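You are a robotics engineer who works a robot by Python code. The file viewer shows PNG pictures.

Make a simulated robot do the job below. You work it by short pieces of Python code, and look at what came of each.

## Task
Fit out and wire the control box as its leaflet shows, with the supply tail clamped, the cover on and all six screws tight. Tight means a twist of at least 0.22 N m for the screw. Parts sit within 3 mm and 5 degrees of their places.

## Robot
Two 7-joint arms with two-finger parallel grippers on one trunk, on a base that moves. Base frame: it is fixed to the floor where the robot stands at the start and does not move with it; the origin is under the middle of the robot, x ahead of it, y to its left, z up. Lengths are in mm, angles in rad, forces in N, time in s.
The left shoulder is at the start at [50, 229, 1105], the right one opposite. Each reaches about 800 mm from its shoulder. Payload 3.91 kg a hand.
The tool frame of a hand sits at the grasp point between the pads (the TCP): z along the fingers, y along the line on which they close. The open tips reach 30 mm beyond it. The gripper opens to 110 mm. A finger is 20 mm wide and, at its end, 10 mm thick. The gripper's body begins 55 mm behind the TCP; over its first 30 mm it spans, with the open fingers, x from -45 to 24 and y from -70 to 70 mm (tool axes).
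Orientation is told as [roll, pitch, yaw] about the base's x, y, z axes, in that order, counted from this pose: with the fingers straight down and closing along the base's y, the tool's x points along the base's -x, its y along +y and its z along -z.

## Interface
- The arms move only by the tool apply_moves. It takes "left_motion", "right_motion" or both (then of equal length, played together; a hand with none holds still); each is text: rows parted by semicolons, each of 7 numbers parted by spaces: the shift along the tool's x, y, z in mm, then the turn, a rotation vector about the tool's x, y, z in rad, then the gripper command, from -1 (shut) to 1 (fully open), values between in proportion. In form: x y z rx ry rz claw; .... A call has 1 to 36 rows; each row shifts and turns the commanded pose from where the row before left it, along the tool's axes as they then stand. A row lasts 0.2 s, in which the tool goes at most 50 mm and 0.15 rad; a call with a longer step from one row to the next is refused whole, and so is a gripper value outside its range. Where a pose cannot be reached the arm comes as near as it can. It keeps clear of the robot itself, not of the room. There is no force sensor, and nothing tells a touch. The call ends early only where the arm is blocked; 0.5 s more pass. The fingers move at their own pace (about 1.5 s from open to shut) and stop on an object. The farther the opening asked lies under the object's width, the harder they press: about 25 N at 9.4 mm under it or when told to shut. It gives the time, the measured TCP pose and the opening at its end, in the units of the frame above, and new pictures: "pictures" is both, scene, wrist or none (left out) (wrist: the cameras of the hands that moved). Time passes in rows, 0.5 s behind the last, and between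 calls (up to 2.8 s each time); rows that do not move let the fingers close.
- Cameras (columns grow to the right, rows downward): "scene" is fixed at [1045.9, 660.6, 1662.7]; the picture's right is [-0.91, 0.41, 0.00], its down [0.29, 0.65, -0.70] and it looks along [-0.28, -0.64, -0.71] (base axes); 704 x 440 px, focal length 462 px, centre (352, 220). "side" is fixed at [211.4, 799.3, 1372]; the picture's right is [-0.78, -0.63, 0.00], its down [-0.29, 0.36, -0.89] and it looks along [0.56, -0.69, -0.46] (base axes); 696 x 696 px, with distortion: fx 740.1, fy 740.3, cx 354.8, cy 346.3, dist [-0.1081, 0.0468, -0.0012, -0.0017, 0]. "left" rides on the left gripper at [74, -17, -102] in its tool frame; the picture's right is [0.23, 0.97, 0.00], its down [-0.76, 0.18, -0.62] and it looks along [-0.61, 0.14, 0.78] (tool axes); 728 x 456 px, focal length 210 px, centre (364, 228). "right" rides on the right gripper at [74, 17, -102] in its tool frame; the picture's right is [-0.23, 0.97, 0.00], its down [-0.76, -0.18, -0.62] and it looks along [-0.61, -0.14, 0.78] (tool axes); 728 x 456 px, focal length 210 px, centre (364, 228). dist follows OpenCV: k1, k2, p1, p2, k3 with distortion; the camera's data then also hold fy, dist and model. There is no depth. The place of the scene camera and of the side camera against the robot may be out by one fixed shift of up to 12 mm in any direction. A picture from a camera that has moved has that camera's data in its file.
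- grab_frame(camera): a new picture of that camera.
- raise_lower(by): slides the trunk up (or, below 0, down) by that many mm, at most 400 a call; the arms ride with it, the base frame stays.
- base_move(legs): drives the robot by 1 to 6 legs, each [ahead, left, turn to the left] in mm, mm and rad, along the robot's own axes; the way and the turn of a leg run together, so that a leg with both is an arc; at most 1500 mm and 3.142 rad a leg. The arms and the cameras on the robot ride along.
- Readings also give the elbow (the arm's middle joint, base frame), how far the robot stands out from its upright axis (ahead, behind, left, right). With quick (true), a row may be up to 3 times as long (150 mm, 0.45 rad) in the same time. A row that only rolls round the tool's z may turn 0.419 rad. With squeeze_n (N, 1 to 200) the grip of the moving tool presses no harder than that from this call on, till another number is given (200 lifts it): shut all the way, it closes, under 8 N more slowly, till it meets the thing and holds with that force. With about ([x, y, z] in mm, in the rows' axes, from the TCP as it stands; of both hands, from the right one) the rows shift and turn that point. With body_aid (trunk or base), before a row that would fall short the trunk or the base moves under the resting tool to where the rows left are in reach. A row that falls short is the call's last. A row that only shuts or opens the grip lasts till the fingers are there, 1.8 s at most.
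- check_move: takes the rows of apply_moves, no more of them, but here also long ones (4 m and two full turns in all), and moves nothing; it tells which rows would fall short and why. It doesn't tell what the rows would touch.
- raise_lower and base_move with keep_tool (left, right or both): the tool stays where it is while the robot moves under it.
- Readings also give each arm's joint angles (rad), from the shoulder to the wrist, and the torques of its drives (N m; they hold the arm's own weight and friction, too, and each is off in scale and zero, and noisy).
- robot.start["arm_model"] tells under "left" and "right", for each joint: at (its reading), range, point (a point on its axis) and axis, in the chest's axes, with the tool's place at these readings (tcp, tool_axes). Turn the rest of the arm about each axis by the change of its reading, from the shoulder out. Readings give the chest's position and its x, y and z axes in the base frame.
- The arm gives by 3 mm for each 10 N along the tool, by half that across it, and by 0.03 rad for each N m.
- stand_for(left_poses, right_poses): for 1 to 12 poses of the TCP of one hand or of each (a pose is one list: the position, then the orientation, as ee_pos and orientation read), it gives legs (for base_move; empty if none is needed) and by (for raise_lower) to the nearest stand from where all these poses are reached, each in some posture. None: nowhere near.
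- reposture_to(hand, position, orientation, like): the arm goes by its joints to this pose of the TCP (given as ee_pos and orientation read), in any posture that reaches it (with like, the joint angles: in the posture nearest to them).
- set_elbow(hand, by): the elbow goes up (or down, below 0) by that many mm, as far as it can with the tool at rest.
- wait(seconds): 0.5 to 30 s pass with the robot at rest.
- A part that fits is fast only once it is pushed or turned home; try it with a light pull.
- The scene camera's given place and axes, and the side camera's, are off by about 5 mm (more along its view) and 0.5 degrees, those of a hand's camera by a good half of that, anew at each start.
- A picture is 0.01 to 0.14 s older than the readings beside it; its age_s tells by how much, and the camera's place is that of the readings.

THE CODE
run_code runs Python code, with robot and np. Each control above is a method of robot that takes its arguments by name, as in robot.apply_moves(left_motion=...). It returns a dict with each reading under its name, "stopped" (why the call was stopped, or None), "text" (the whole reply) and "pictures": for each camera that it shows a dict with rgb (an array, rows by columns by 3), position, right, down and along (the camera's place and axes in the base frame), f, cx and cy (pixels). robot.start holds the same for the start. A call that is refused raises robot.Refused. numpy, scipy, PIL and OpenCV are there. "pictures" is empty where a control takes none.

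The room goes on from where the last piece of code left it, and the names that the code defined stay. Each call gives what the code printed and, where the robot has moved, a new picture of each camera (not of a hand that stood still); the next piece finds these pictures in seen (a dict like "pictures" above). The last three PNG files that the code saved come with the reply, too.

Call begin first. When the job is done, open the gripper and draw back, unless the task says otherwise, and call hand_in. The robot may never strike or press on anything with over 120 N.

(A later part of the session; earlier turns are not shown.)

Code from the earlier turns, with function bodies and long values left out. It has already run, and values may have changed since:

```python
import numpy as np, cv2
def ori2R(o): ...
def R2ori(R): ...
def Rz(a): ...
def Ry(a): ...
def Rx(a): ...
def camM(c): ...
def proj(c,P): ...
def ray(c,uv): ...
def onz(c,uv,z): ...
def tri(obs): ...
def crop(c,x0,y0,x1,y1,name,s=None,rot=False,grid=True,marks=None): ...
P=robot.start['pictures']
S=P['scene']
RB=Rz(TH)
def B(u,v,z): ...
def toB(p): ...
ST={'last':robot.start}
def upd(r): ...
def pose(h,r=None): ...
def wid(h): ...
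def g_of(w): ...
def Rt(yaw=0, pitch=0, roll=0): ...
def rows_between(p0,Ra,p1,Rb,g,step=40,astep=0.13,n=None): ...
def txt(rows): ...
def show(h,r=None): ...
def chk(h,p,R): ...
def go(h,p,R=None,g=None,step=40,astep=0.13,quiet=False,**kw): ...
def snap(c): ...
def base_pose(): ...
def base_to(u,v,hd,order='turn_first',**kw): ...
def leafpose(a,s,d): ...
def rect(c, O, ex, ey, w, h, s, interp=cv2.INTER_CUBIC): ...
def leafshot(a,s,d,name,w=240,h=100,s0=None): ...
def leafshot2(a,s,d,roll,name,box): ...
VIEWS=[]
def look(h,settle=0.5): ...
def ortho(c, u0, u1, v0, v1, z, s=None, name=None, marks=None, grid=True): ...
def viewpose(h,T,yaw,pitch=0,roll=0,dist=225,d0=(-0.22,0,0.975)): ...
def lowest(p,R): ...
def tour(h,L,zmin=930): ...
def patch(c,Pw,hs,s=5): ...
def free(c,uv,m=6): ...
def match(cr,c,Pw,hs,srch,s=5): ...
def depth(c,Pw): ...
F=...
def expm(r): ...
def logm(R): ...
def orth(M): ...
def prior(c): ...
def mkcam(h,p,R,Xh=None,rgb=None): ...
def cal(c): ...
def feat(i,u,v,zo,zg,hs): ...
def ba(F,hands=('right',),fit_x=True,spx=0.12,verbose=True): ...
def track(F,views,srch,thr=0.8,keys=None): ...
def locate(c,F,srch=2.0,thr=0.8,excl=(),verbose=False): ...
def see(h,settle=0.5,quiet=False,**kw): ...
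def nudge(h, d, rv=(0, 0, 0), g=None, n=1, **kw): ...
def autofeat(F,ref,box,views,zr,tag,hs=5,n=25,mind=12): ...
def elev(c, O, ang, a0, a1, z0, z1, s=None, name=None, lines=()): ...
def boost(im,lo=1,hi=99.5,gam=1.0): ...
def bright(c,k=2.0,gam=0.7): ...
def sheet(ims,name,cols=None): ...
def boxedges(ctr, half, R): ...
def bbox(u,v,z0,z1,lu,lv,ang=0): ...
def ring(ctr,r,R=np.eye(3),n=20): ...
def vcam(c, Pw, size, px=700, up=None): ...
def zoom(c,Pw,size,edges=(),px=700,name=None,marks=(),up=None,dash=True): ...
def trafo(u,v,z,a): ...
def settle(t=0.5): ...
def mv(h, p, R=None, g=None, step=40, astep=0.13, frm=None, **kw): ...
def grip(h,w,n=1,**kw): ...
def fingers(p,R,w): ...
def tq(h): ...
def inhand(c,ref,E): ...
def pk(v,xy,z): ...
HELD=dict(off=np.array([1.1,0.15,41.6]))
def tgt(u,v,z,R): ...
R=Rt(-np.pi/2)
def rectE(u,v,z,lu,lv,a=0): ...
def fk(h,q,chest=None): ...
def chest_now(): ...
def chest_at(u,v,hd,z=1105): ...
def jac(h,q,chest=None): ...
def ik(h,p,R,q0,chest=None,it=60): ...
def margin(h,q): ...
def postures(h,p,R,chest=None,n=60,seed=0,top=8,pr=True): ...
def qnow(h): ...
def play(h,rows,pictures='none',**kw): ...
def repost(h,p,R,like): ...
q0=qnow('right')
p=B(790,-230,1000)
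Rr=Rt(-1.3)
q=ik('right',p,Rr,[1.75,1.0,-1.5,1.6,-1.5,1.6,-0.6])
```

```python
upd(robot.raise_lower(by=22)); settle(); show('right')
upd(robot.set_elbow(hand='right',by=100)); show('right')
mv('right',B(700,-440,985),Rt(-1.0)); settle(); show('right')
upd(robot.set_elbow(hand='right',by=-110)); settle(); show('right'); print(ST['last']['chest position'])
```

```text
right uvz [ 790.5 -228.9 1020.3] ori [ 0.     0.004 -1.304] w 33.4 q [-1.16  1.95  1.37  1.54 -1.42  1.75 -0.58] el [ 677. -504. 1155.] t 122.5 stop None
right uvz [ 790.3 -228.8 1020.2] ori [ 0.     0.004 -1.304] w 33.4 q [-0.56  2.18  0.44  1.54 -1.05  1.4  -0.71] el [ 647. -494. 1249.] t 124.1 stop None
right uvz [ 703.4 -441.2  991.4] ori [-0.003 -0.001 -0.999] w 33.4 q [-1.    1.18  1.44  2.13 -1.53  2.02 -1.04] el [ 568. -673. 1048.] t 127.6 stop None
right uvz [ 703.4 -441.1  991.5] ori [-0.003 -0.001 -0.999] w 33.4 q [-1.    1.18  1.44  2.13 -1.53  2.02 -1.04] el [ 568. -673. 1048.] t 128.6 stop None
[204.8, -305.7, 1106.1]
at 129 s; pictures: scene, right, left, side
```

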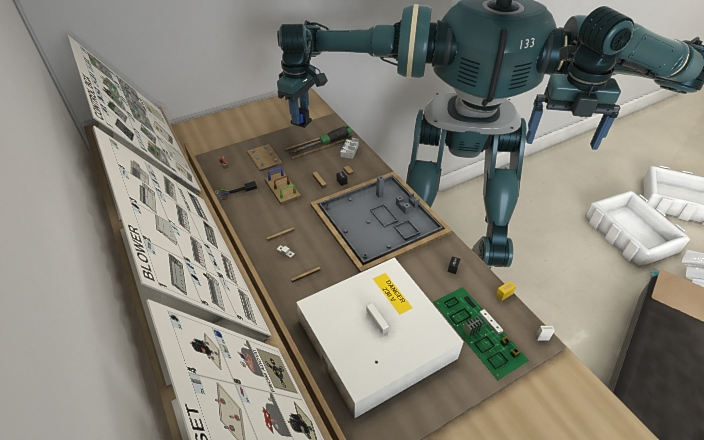

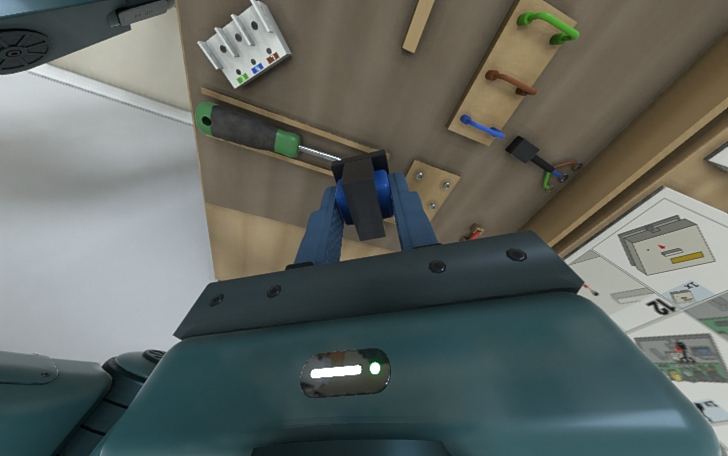

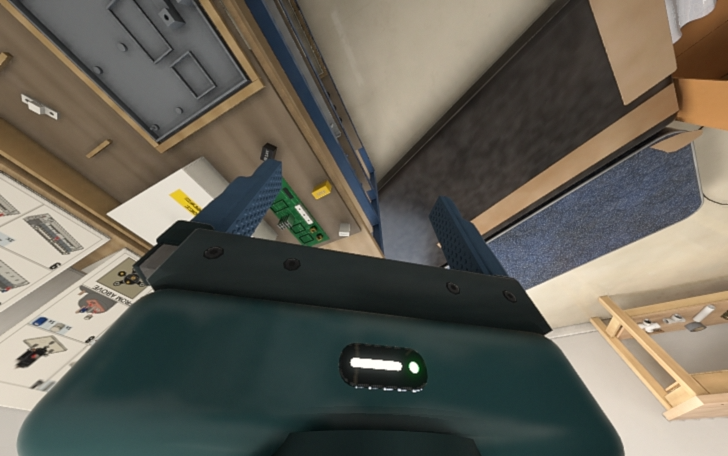

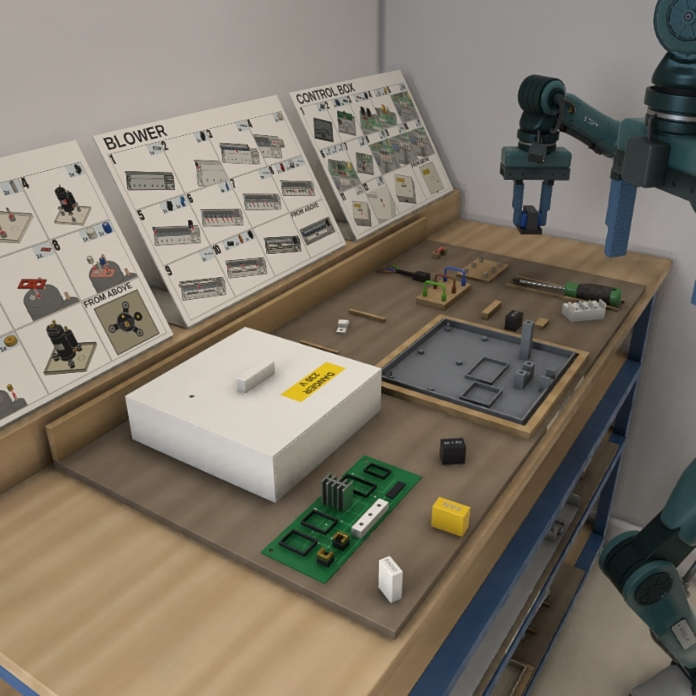

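```python
mv('right',B(740,-440,960),Rt(-0.6,0.3)); settle(); show('right')
for u,v in [(780,-420),(810,-390),(830,-350),(830,-300)]:
    e=toB(ST['last']['right_elbow'])
    if e[2]>1030: upd(robot.set_elbow(hand='right',by=float(1015-e[2]))); show('right')
    mv('right',B(u,v,960),Rt(-0.6,0.3)); settle(); show('right')
```

```text
right uvz [ 737.8 -440.4  958.3] ori [-0.004 -0.303 -0.597] w 33.4 q [-0.98  1.21  1.25  2.21 -1.9   1.95 -1.44] el [ 572. -669. 1045.] t 130.7 stop None
right uvz [ 738.  -440.3  957.9] ori [-0.002 -0.301 -0.597] w 33.4 q [-0.8   1.18  1.11  2.21 -1.96  2.   -1.47] el [ 571. -661. 1031.] t 131.5 stop None
right uvz [ 779.7 -419.2  958. ] ori [ 0.003 -0.303 -0.6  ] w 33.4 q [-0.78  1.31  1.03  2.04 -1.95  1.9  -1.48] el [ 599. -646. 1054.] t 133.3 stop None
right uvz [ 779.7 -419.2  957.7] ori [ 0.002 -0.301 -0.6  ] w 33.4 q [-0.54  1.26  0.86  2.04 -2.01  1.98 -1.51] el [ 599. -637. 1028.] t 134.2 stop None
right uvz [ 808.8 -390.9  961.1] ori [ 0.    -0.301 -0.599] w 33.4 q [-0.6   1.46  0.8   1.9  -1.9   1.83 -1.46] el [ 629. -621. 1079.] t 136.1 stop None
right uvz [ 808.8 -390.6  960.9] ori [-0.002 -0.301 -0.599] w 33.4 q [-0.04  1.29  0.39  1.9  -2.07  2.01 -1.54] el [ 629. -601. 1023.] t 137.5 stop None
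right uvz [ 831.5 -350.2  959.2] ori [-0.001 -0.297 -0.598] w 33.4 q [-0.26  1.82  0.18  1.77 -1.64  1.5  -1.37] el [ 642. -582. 1179.] t 139.5 stop None
right uvz [ 831.7 -350.4  959.3] ori [-0.001 -0.297 -0.598] w 33.4 q [-0.88  1.66  0.97  1.77 -1.8   1.71 -1.4 ] el [ 651. -588. 1118.] t 141.4 stop None
right uvz [ 830.2 -301.6  959.2] ori [-0.001 -0.297 -0.598] w 33.4 q [-0.82  1.85  0.79  1.7  -1.68  1.58 -1.3 ] el [ 666. -548. 1159.] t 143.3 stop None
at 143 s; pictures: scene, right, side
```

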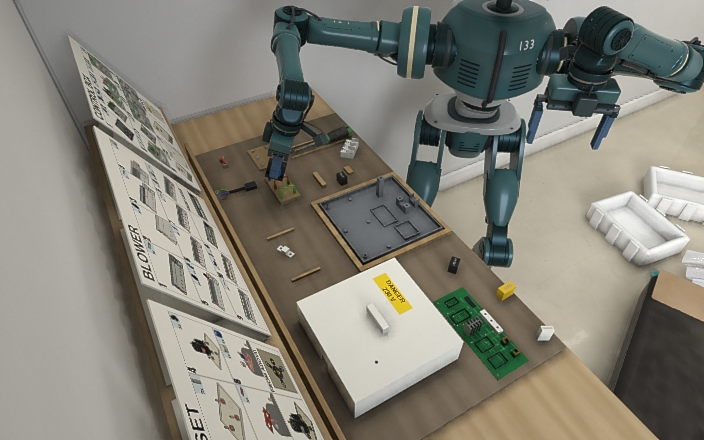

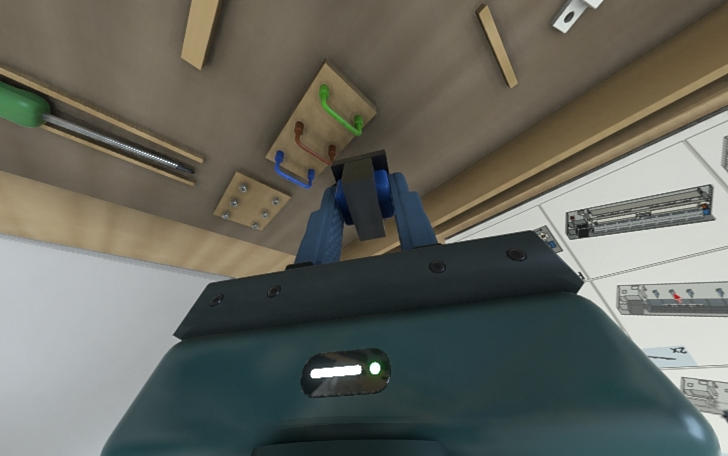

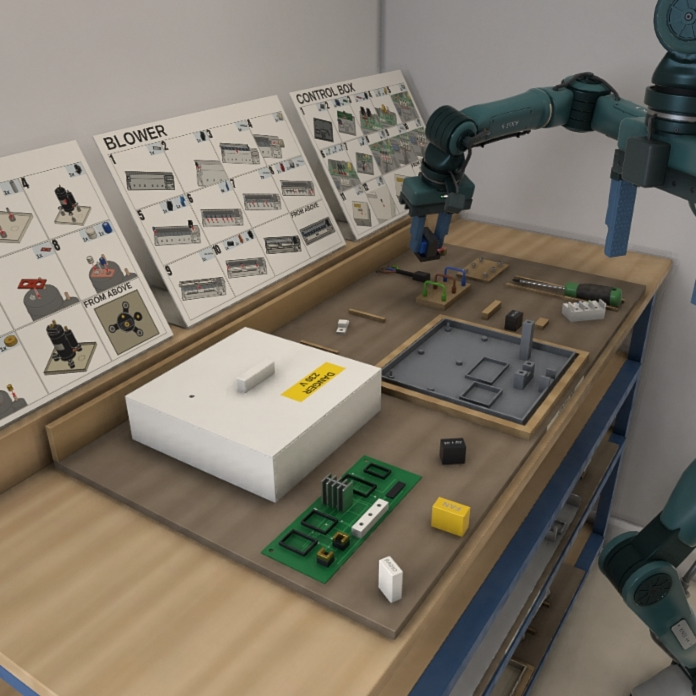

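```python
def elbow_to(h,z,tol=8):
    e=ST['last'][h+'_elbow']
    if abs(e[2]-z)>tol: upd(robot.set_elbow(hand=h,by=float(z-e[2])))
for u,v in [(815,-350),(800,-385),(780,-410),(755,-430),(730,-440)]:
    elbow_to('right',1260); mv('right',B(u,v,975),Rt(-0.6,0.1)); settle(); show('right')
elbow_to('right',1125); settle(); show('right')
```

```text
right uvz [ 814.7 -349.3  974.1] ori [ 0.003 -0.108 -0.605] w 33.4 q [-0.11  2.02 -0.1   1.72 -1.26  1.31 -1.51] el [ 626. -574. 1234.] t 146.6 stop None
right uvz [ 797.7 -386.   974.9] ori [-0.004 -0.095 -0.597] w 33.4 q [ 0.09  2.12 -0.38  1.81 -1.17  1.21 -1.59] el [ 595. -591. 1260.] t 148.9 stop None
right uvz [ 780.8 -409.2  974.1] ori [ 0.005 -0.095 -0.606] w 33.4 q [ 0.25  2.17 -0.55  1.9  -1.17  1.18 -1.6 ] el [ 573. -606. 1269.] t 150.5 stop None
right uvz [ 754.9 -427.9  975.1] ori [-0.003 -0.104 -0.597] w 33.4 q [ 0.39  2.22 -0.68  2.01 -1.2   1.17 -1.59] el [ 549. -625. 1273.] t 152.8 stop None
right uvz [ 728.6 -440.5  976.9] ori [-0.001 -0.098 -0.598] w 33.4 q [ 0.52  2.25 -0.78  2.11 -1.22  1.18 -1.57] el [ 532. -643. 1274.] t 155.1 stop None
right uvz [ 728.7 -440.4  976.9] ori [-0.002 -0.099 -0.597] w 33.4 q [ 1.39  1.95 -1.22  2.11 -1.52  1.7  -1.47] el [ 558. -682. 1128.] t 157.4 stop None
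at 157 s; pictures: scene, right, side
```

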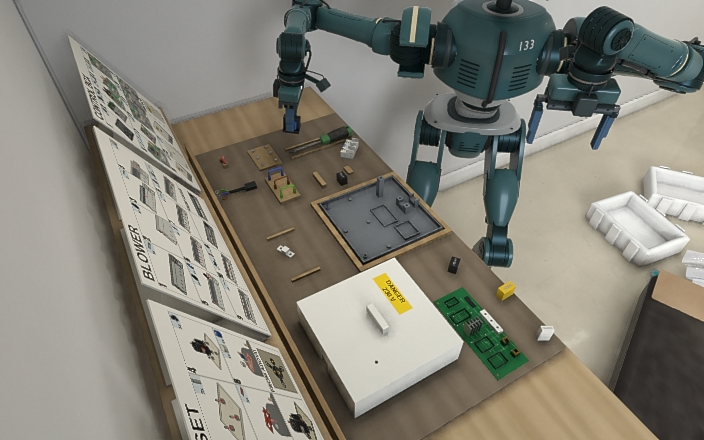

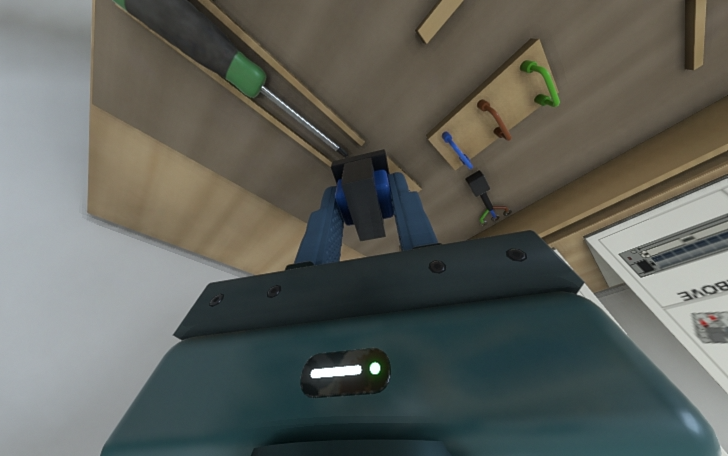

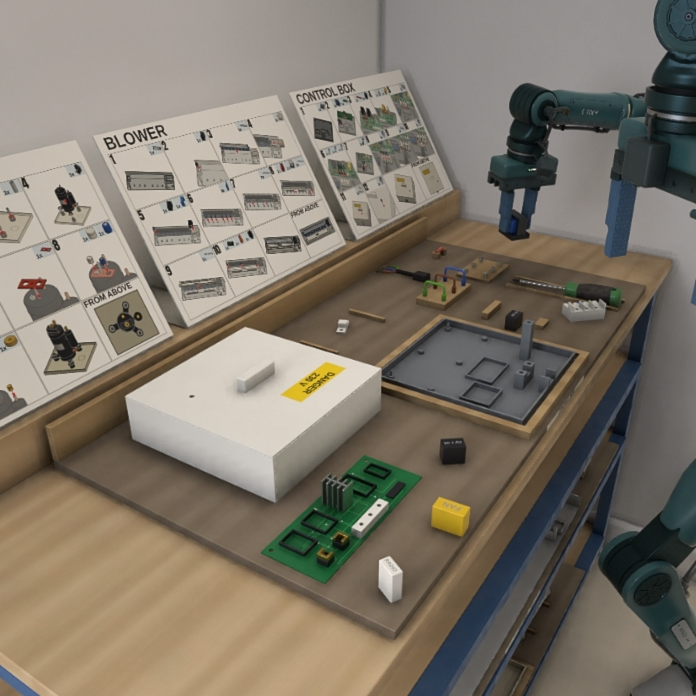

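```python
mv('right',B(740,-250,965),Rt(-1.1)); show('right')
R=Rt(-np.pi/2)
mv('right',tgt(612.8,-51.75,875,R),R); c=see('right'); show('right')
print(chk('right',tgt(612.8,-51.75,828,R),R)['text'])
mv('right',tgt(612.8,-51.75,848,R),R,frm=c,step=12)
c=see('right',verbose=True)
f=toB(c['tcp']+c['R']@HELD['off']); print('foot',f)
sheet([zoom(bright(c,1.8,.8),B(612.8,-45,842),80,[rectE(612.8,-51.75,841.3,44,50)+rectE(612.8,-51.75,841.3,39,45),rectE(f[0],f[1],f[2],38,44)]),ortho(bright(c,1.8,.8),580,645,-60,-5,841.3,s=11)],'a.png')
```

```text
right uvz [ 739.4 -250.5  963.3] ori [ 0.004 -0.004 -1.107] w 33.4 q [ 1.36  1.33 -1.18  1.85 -1.58  1.76 -0.62] el [ 673. -538. 1095.] t 159.4 stop None
view 37 tcp [614.77 -54.79 916.02] ori [-0.001   0.0029 -1.5739] w 33.4 lm 3/3 med 0.20 dev [-0.02  0.99 -0.75]
right uvz [614.3 -55.9 916.6] ori [-0.001  0.003 -1.574] w 33.4 q [ 1.39  0.69 -1.31  1.67 -1.7   1.72  0.29] el [ 679. -345. 1064.] t 162.0 stop None
every row is in reach
[('tr13_1', np.float64(0.05))]
view 38 tcp [612.29 -51.92 891.81] ori [-0.0034  0.0007 -1.5643] w 33.4 lm 1/1 med 0.05 dev [-0.23  0.35 -0.2 ]
foot [612.29281756 -50.79295133 850.20648645]
at 163 s; pictures: scene, right, side, a.png
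```

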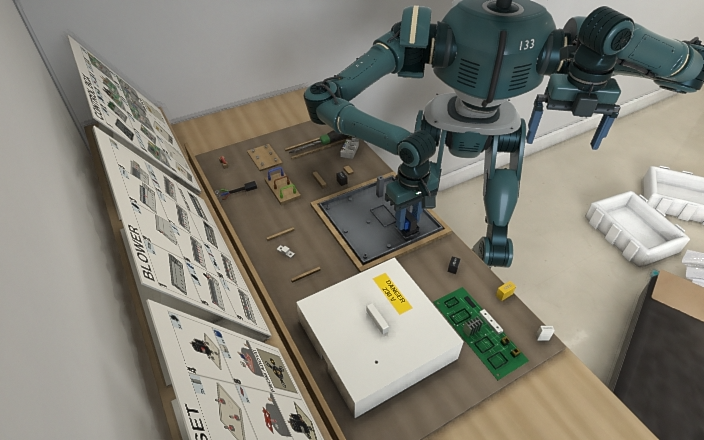

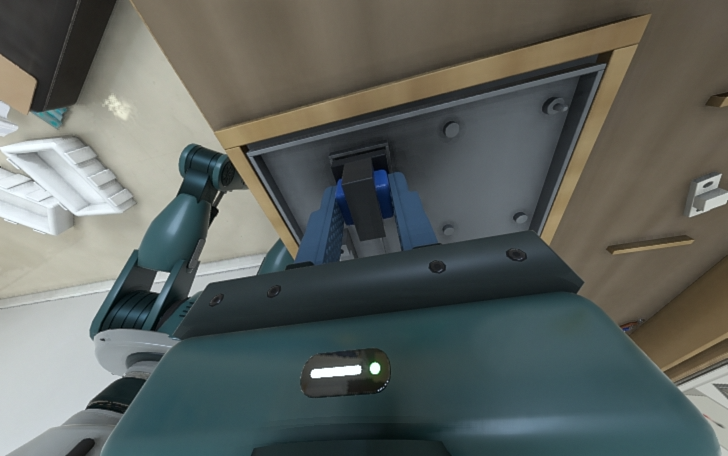

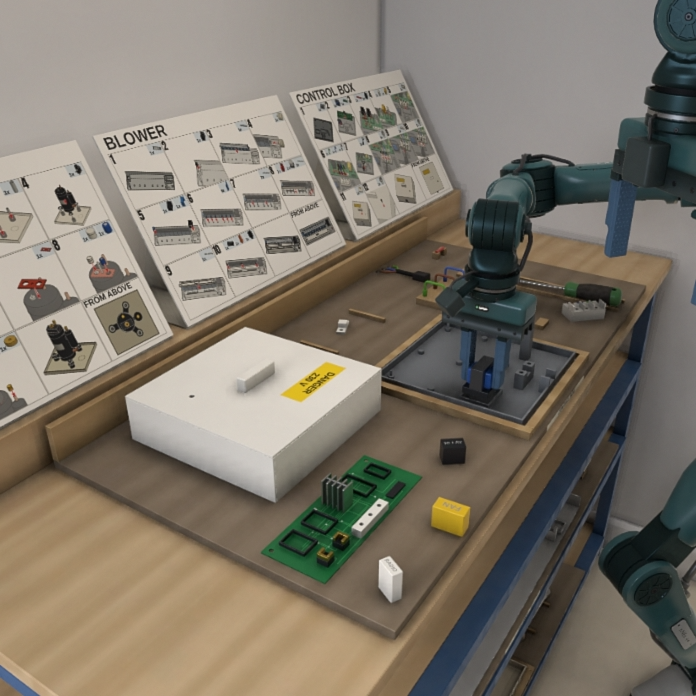

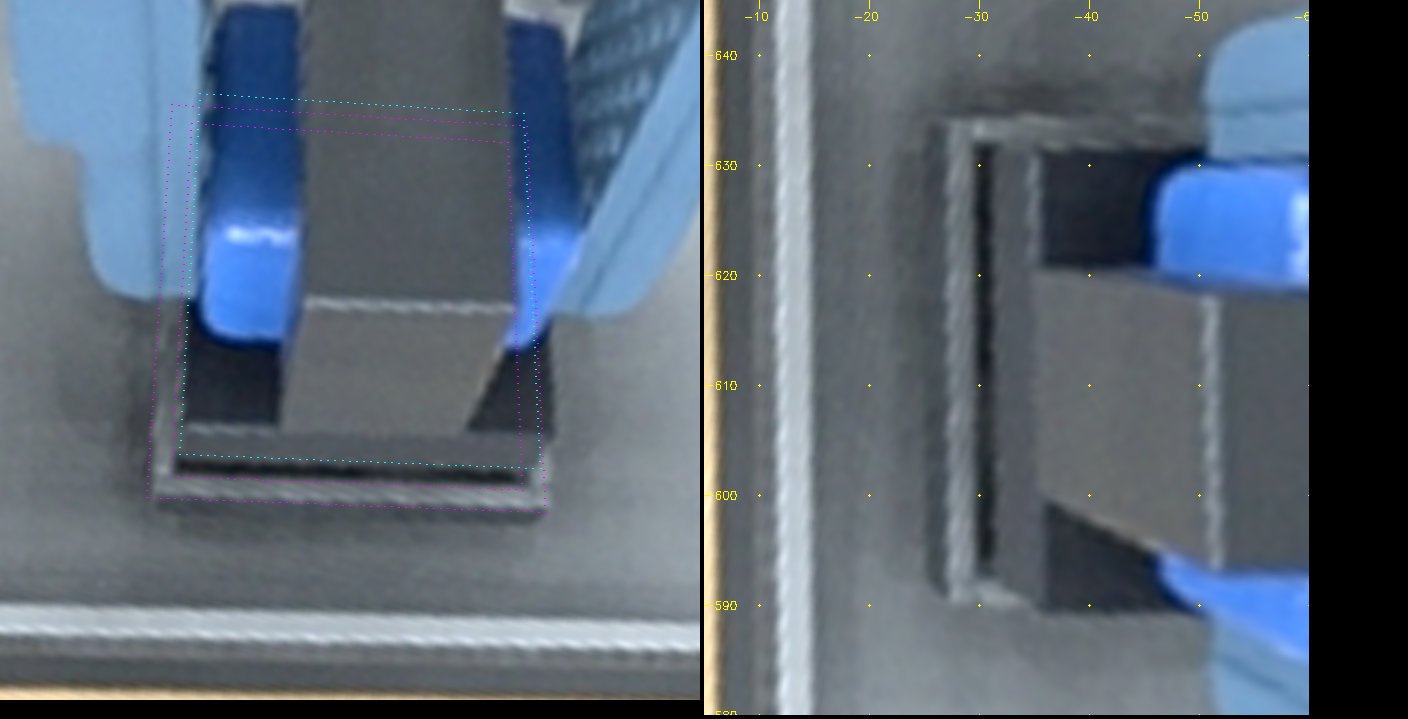

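```python
lib11=r'''
def mtq(h,n=3):
    T=[]
    for i in range(n): settle(); T.append(tq(h))
    return np.mean(T,0)
def force(h,t0,t1=None):
    # force of the surroundings on the hand (bench axes), from the change of the four big drives' torques
    t1=tq(h) if t1 is None else t1
    J=jac(h,qnow(h))[:3,:4]; return toB(np.linalg.lstsq(J.T,-(t1-t0)[:4],rcond=None)[0])
def press(h,n,dz=1.5,lim=4.0,zstop=None,g=None):
    c=see(h,quiet=True); z0=c['tcp'][2]; t0=mtq(h,2); cmd=0
    for i in range(n):
        nudge(h,(0,0,-dz),g=g); cmd+=dz; c=see(h,quiet=True); z=c['tcp'][2]; lag=z-(z0-cmd)
        f=toB(c['tcp']+c['R']@HELD['off'])
        print('cmd -%.1f lag %.1f part'%(cmd,lag),f.round(2),'ori',R2ori(RB.T@c['R']).round(3),'F',force(h,t0).round(1),'w',c['w'])
        if lag>lim or (zstop is not None and f[2]<zstop): break
    return c
'''
open('lib11.py','w').write(lib11); exec(lib11)
nudge('right',(0,-1.1,-6),rv=(0.003,0,-0.006),n=2)
c=see('right'); f=toB(c['tcp']+c['R']@HELD['off']); print('foot',f)
sheet([zoom(bright(c,1.8,.8),B(612.8,-45,842),80,[rectE(612.8,-51.75,841.3,44,50)+rectE(612.8,-51.75,841.3,39,45),rectE(f[0],f[1],f[2],38,44)]),ortho(bright(c,1.8,.8),580,645,-60,-5,841.3,s=11)],'a.png')
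```

```text
view 39 tcp [613.4  -53.48 883.94] ori [-0.0033  0.0004 -1.5731] w 33.4 lm 2/2 med 0.12 dev [ 0.34 -0.29 -0.52]
foot [613.41701328 -52.35949705 842.33813782]
at 165 s; pictures: scene, right, side, a.png
```

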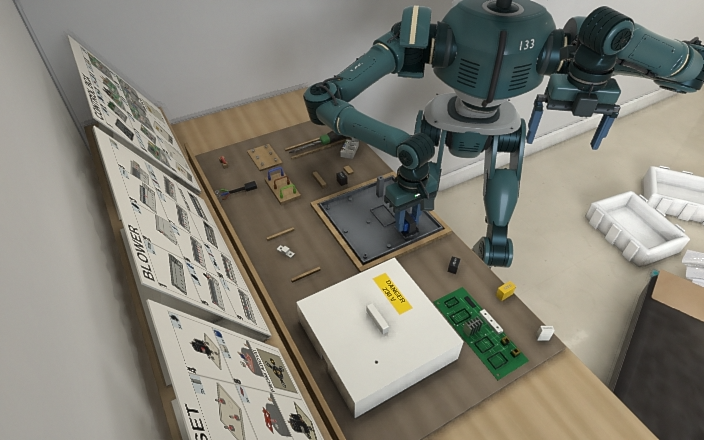

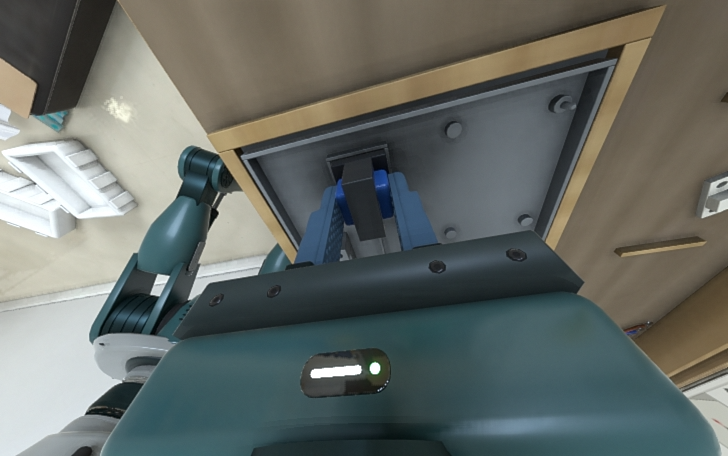

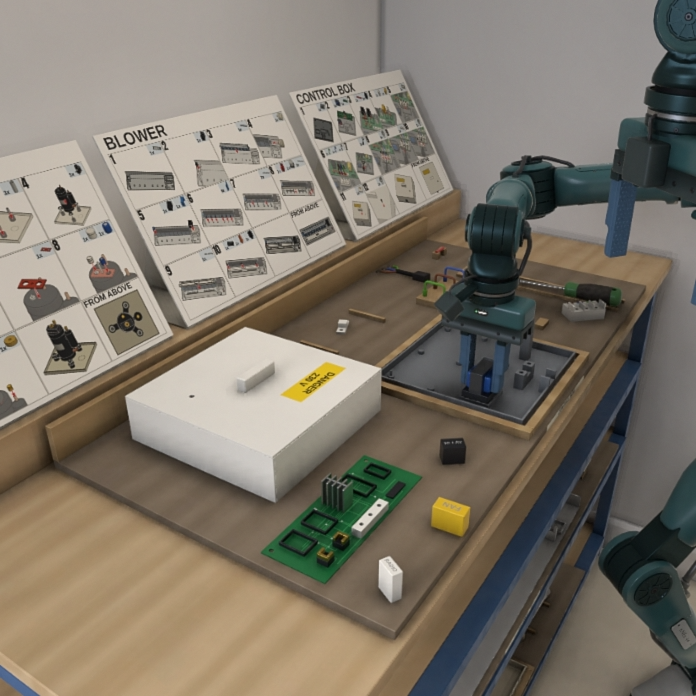

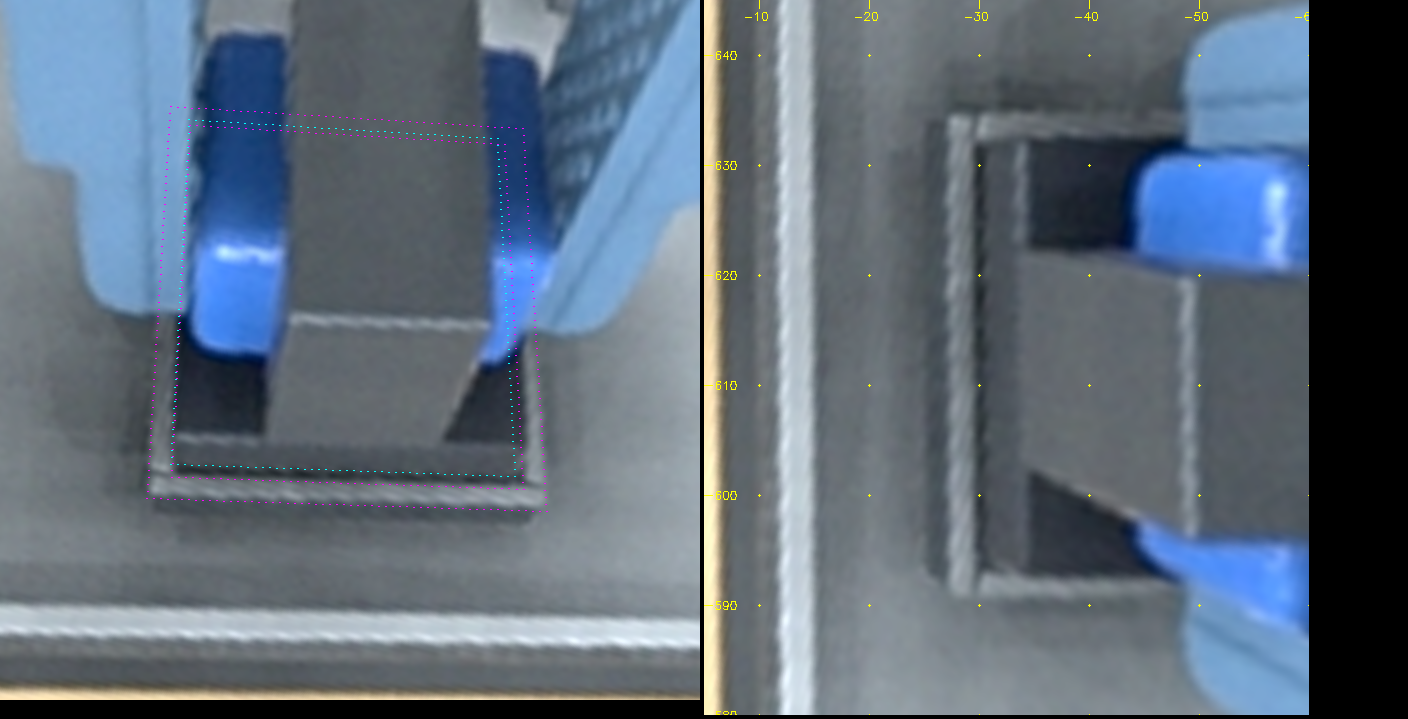

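```python
nudge('right',(-0.5,0.3,0))
c=press('right',9,dz=1.5,lim=4.0)
f=toB(c['tcp']+c['R']@HELD['off'])
zoom(bright(c,1.8,.8),B(612.8,-45,842),80,[rectE(612.8,-51.75,841.3,44,50)+rectE(612.8,-51.75,841.3,39,45),rectE(f[0],f[1],f[2],38,44)],name='a.png');
```

```text
cmd -1.5 lag -0.2 part [612.49 -51.85 841.45] ori [-0.004  0.001 -1.572] F [0.6 0.1 0. ] w 33.4
cmd -3.0 lag -0.6 part [612.74 -51.98 839.51] ori [-0.004  0.001 -1.573] F [ 0.9 -2.5 -0.1] w 33.4
cmd -4.5 lag 0.7 part [612.75 -51.98 839.3 ] ori [-0.004 -0.    -1.571] F [-0.2 -1.2  0.5] w 33.4
cmd -6.0 lag 0.6 part [612.43 -51.79 837.73] ori [-0.003 -0.004 -1.571] F [ 0.6 -4.6  1.2] w 33.4
cmd -7.5 lag -0.4 part [612.19 -52.03 835.28] ori [-0.001 -0.002 -1.573] F [ 0.9 -2.1  0.6] w 33.4
cmd -9.0 lag 0.8 part [612.38 -52.4  834.93] ori [-0.001 -0.002 -1.572] F [ 1.1 -2.   2.8] w 33.6
cmd -10.5 lag 2.5 part [612.38 -52.36 835.1 ] ori [-0.001 -0.002 -1.572] F [ 1.4 -3.6  5.7] w 33.6
cmd -12.0 lag 4.0 part [612.36 -52.34 835.13] ori [-0.001 -0.002 -1.572] F [ 2.7 -3.5  9.4] w 33.6
cmd -13.5 lag 5.5 part [612.34 -52.35 835.15] ori [-0.001 -0.002 -1.572] F [ 2.5 -3.  10.8] w 33.6
at 175 s; pictures: scene, right, side, a.png
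```

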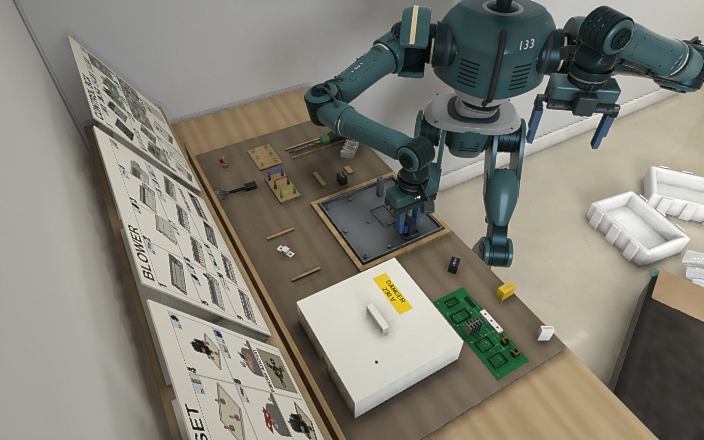

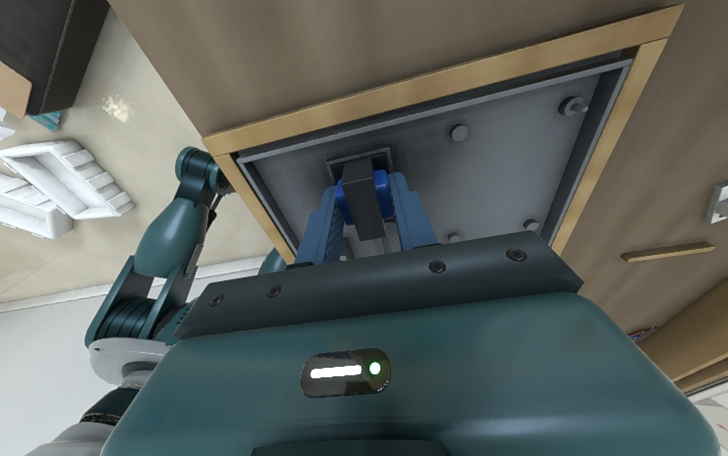

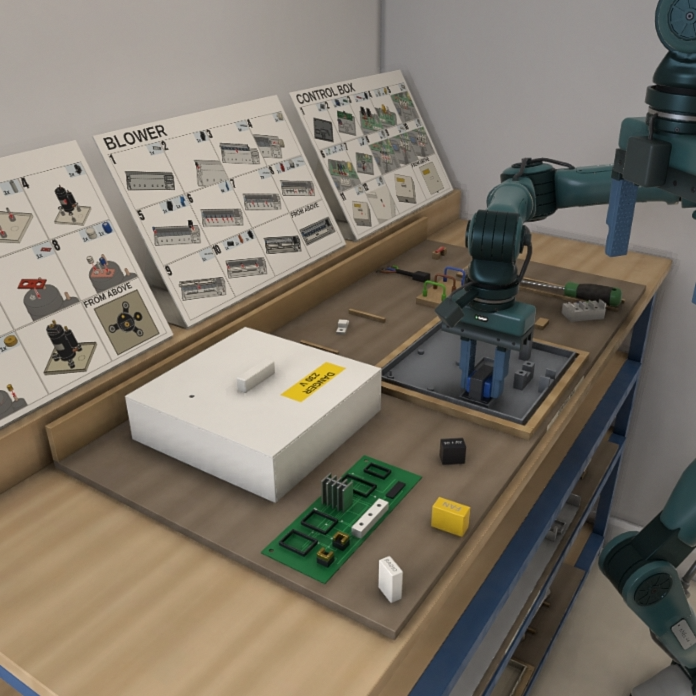

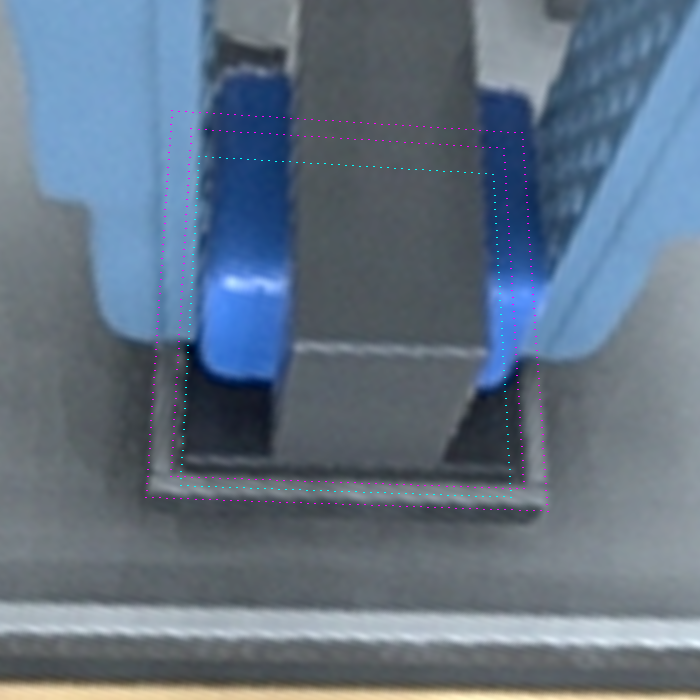

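```python
def pull(h,back,steps=3,dz=1.0):
    nudge(h,(0,0,back),n=2); c=see(h,quiet=True); t0=mtq(h,2); print('unloaded',toB(c['tcp']+c['R']@HELD['off']).round(2))
    for i in range(steps):
        nudge(h,(0,0,dz)); c=see(h,quiet=True); print('pull %.1f'%(dz*(i+1)),toB(c['tcp']+c['R']@HELD['off']).round(2),'F',force(h,t0,mtq(h,2)).round(1))
    return c
c=pull('right',5.5,3,1.0)
```

```text
unloaded [612.34 -52.38 835.11]
pull 1.0 [612.31 -52.37 835.12] F [-0.1  0.5 -1.5]
pull 2.0 [612.33 -52.36 835.17] F [-0.3  0.4 -3. ]
pull 3.0 [612.32 -52.34 835.24] F [ 0.   1.2 -5.1]
at 183 s; pictures: scene, side
```

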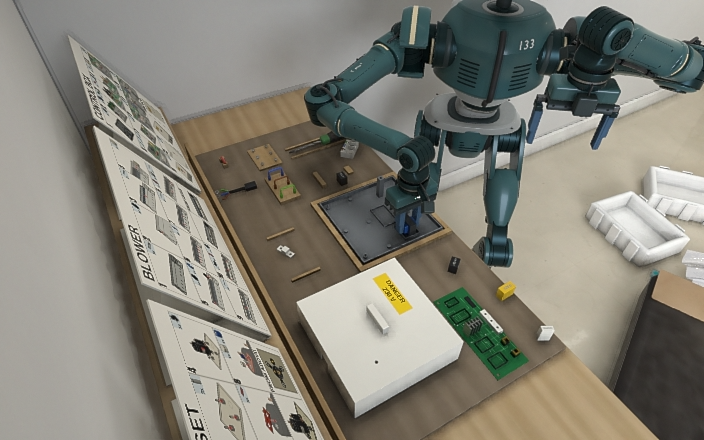

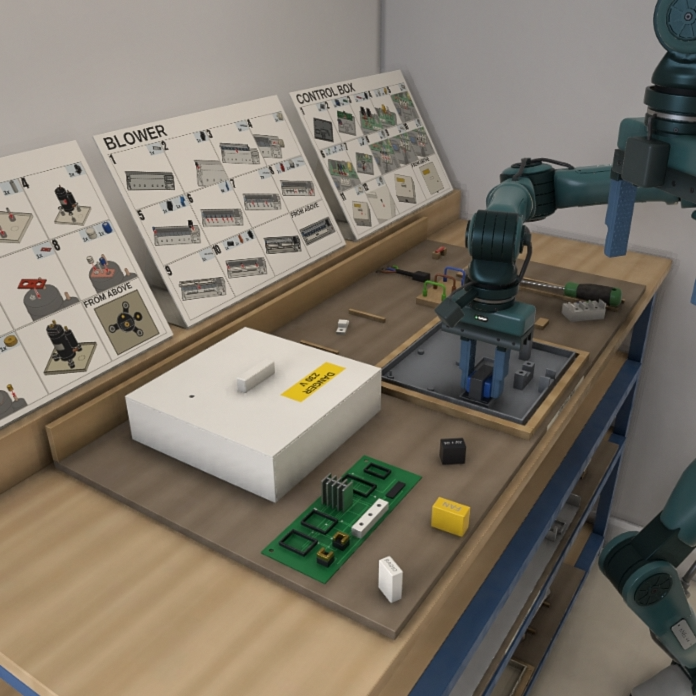

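```python
nudge('right',(0,0,-3)); grip('right',48)
nudge('right',(0,0,40),n=3); nudge('right',(20,0,30),n=1); c=see('right')
zoom(bright(c,1.8,.8),B(612.8,-52,850),110,name='a.png')
nudge('right',(0,-60,100),n=3); settle(); show('right'); show('left')
L0=P['left']
for uv in [(478,110),(484,0)]: print('box foot',toB(onz(L0,uv,0)).round(0))
print('box foot scene',toB(onz(S,(610,400),0)).round(0),toB(onz(S,(645,285),0)).round(0))
```

```text
view 54 tcp [632.12 -52.56 946.1 ] ori [-0.0015 -0.0011 -1.5712] w 47.3 lm 3/4 med 0.30 dev [-0.6  -0.19 -0.14]
right uvz [ 635.1 -113.8 1046.6] ori [-0.002 -0.002 -1.57 ] w 47.3 q [ 1.78  0.85 -1.43  1.74 -1.37  1.84  0.26] el [ 687. -394. 1154.] t 187.5 stop None
left uvz [ 392.9  109.9 1147.6] ori [ 0.001 -0.001  0.905] w 110.1 q [ 1.94  0.37 -1.37  1.32 -1.29  1.97 -2.1 ] el [ 117.  127. 1216.] t 187.5 stop None
box foot [535. 644.   0.]
box foot [162. 488.   0.]
box foot scene [-60. 404.   0.] [-628.  136.    0.]
at 187 s; pictures: scene, right, side, a.png
```

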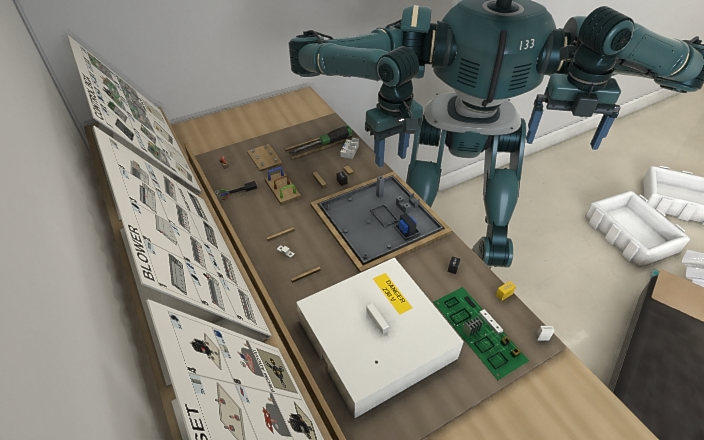

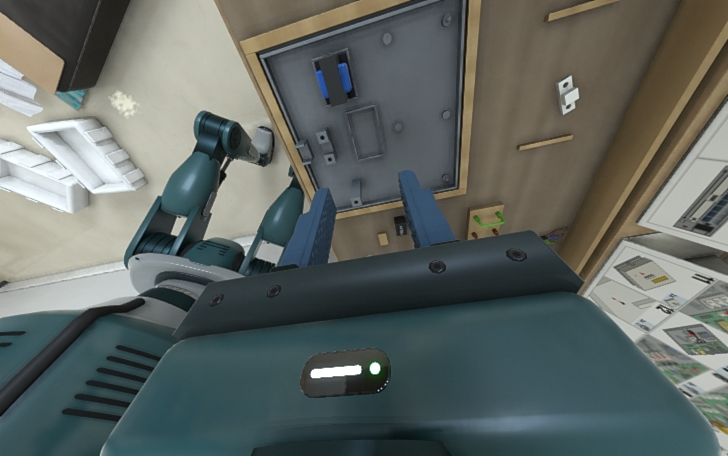

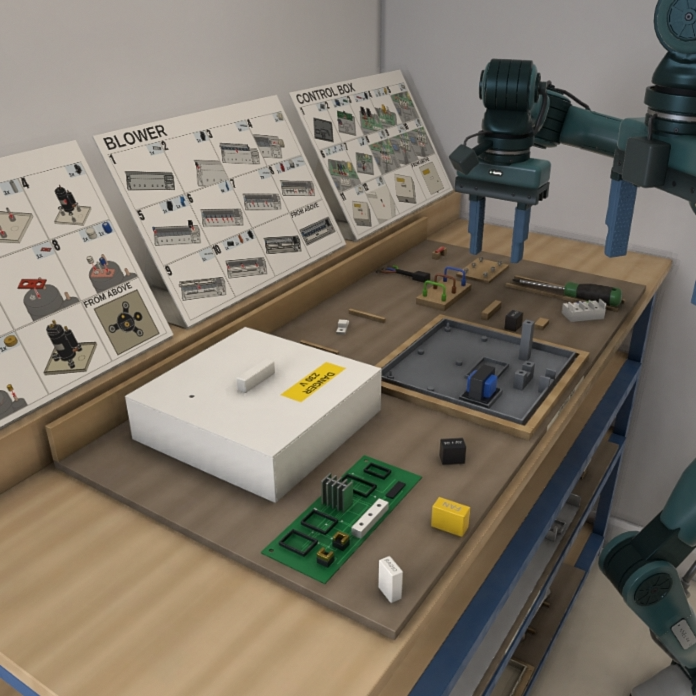

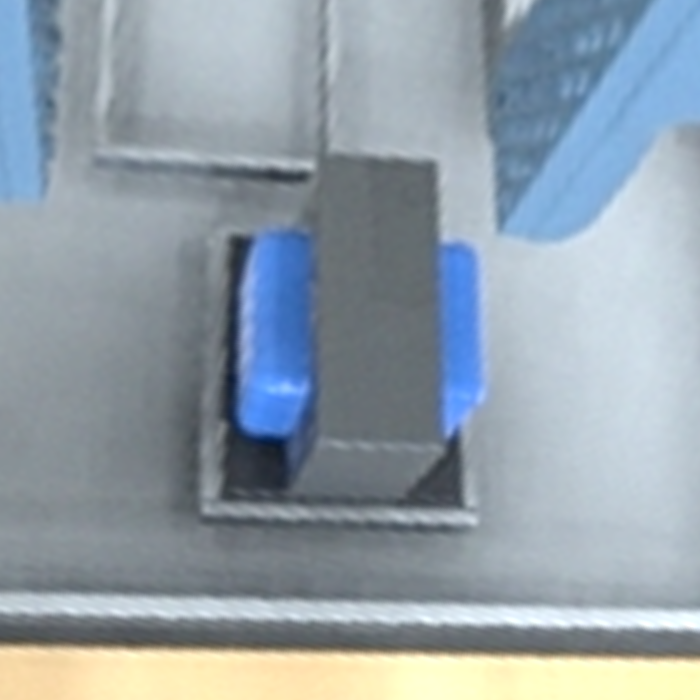

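```python
for k in ('tr15_1','tr15_2','tr15_3','tr15_5'): F[k]['dead']=True
r=base_to(168,-90,0.0,order='move_first')
r=base_to(235,-90,0.0)
settle(); show('right'); show('left')
```

```text
base uv [169.9 -85.1] hd -0.012 stop None out [546.0, 295.0, 392.0, 516.0] chest [ 176.  -70. 1104.]
base uv [216.4 -89.5] hd 0.002 stop stopped in leg 2: the robot was blocked (the scanner: something stands in the base's way); the commanded pose is now the measured one out [546.0, 295.0, 392.0, 516.0] chest [ 225.  -68. 1104.]
right uvz [ 670.  -320.7 1047.8] ori [-0.002  0.001 -2.471] w 47.3 q [ 1.78  0.86 -1.43  1.74 -1.38  1.84  0.26] el [ 477. -540. 1153.] t 196.5 stop None
left uvz [ 694.1    7.9 1147.8] ori [-0.     0.001  0.004] w 110.1 q [ 1.94  0.37 -1.37  1.32 -1.29  1.97 -2.1 ] el [ 537.  232. 1214.] t 196.5 stop None
at 197 s; pictures: scene, right, left, side
```

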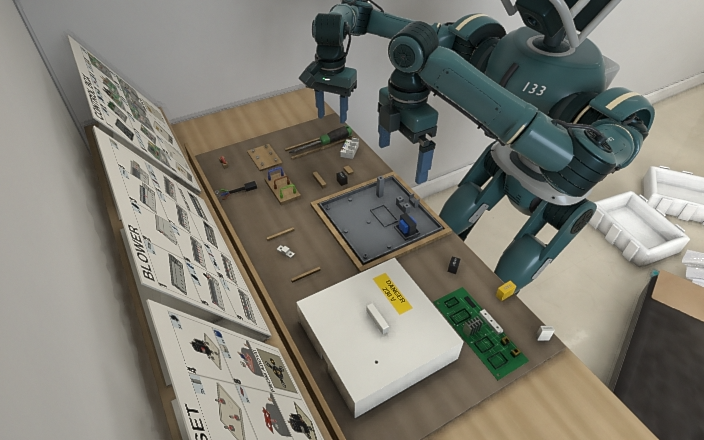

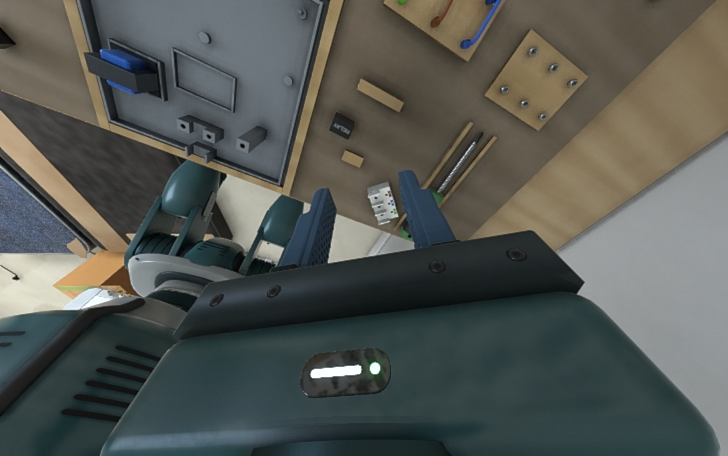

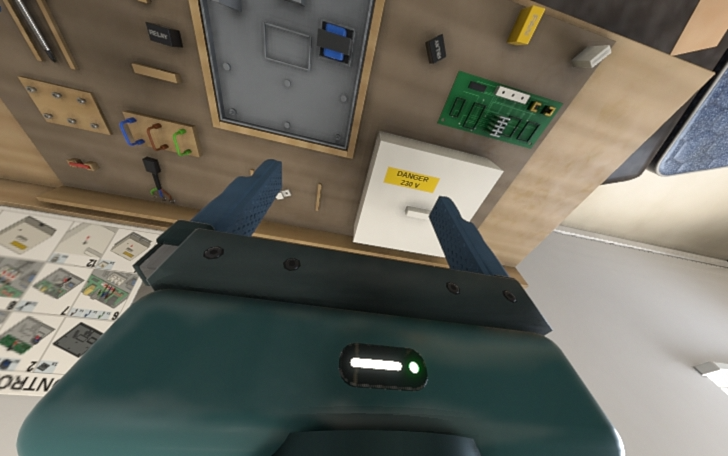

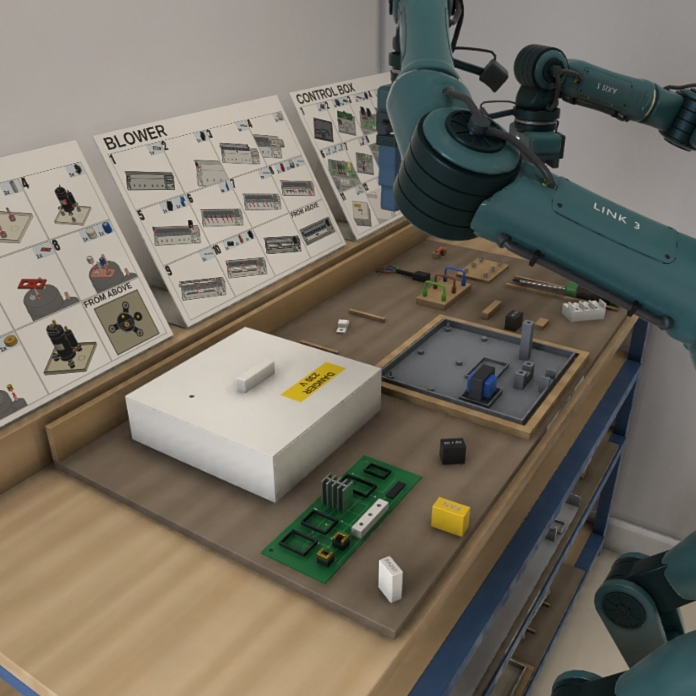

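```python
mv('right',B(620,-480,1050),Rt(-1.0)); settle(); show('right')
def tour(h,L,zmin=930):
    for T,yaw,pitch,roll,dist in L:
        p,R=viewpose(h,T,yaw,pitch,roll,dist)
        lo=lowest(p,R)
        if lo<zmin: p=p+R@np.array([0.22,0,-0.975])*(zmin-lo)/0.9
        settle(); t=chk(h,p,R)['text']
        if 'every row' not in t: print('skip',T,yaw,pitch,roll,t[:150]); continue
        r=go(h,p,R,quiet=True); c=look(h); print(c['id'],end=' '); show(h)
        if r.get('bad'): break
n0=len(VIEWS)
T=(630,-130,850)
tour('left',[(T,0,0,0,215),((600,-130,850),-0.8,0,0,215),(T,-1.57,0,0,215),(T,-2.4,0,0,215),((600,-150,850),-3.1,0,0,215),(T,-2.2,0.25,-0.3,225),(T,-1.0,-0.25,0.25,225),((690,-110,850),0.0,-0.3,0,215),((620,-190,850),-0.3,0.3,-0.3,225)],zmin=925)
```

```text
right uvz [ 617.6 -479.3 1049.2] ori [ 0.     0.001 -1.003] w 47.3 q [ 1.7   1.28 -1.29  1.81 -1.43  1.96 -1.57] el [ 375. -610. 1122.] t 200.3 stop None
55 left uvz [ 655.7 -111.   959.4] ori [-0.     0.001  0.004] w 110.1 q [ 1.75  0.19 -1.65  1.54 -1.4   1.53 -1.79] el [ 571.  178. 1155.] t 203.0 stop None
56 left uvz [ 631.3 -138.6  956.4] ori [ 0.    -0.002 -0.801] w 110.1 q [ 1.71  0.12 -1.61  1.56 -1.43  1.55 -2.5 ] el [ 575.  157. 1149.] t 205.9 stop None
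skip (630, -130, 850) -1.57 0 0 left hand would fall short: row 5, 6 (row 5: joint 7 at its end (1 is at the shoulder); short by 4.0 mm and 0.122 rad; another posture of the arm reac
skip (630, -130, 850) -2.4 0 0 left hand would fall short: row 4, 5, 6, 7, 8, 9, 10, 11 (row 4: joint 7 at its end (1 is at the shoulder); short by 3.0 mm and 0.07 rad; another post
skip (600, -150, 850) -3.1 0 0 left hand would fall short: row 5, 6, 7, 8, 9, 10, 11, 12, 13, 14, 15, 16 (row 5: joint 7 at its end (1 is at the shoulder); short by 4.0 mm and 0.157
skip (630, -130, 850) -2.2 0.25 -0.3 left hand would fall short: row 4, 5, 6, 7, 8, 9, 10 (row 4: joint 7 at its end (1 is at the shoulder); short by 6.0 mm and 0.14 rad; another posture 
57 left uvz [ 644.5 -184.3  973.1] ori [ 0.247  0.25  -1.006] w 110.1 q [ 1.8  -0.26 -1.7   1.15 -1.44  1.81 -2.82] el [ 552.   45. 1170.] t 210.2 stop None
58 left uvz [748.6 -91.7 955.4] ori [-0.003  0.297  0.005] w 110.1 q [ 1.65 -0.06 -1.63  0.7  -1.26  1.8  -2.35] el [ 567.   99. 1129.] t 213.3 stop None
59 left uvz [ 621.2 -133.4  973. ] ori [-0.291 -0.297 -0.309] w 110.1 q [ 1.7   0.37 -1.58  1.92 -1.63  1.19 -1.92] el [ 557.  236. 1144.] t 216.0 stop None
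at 216 s; pictures: scene, right, left, side
```

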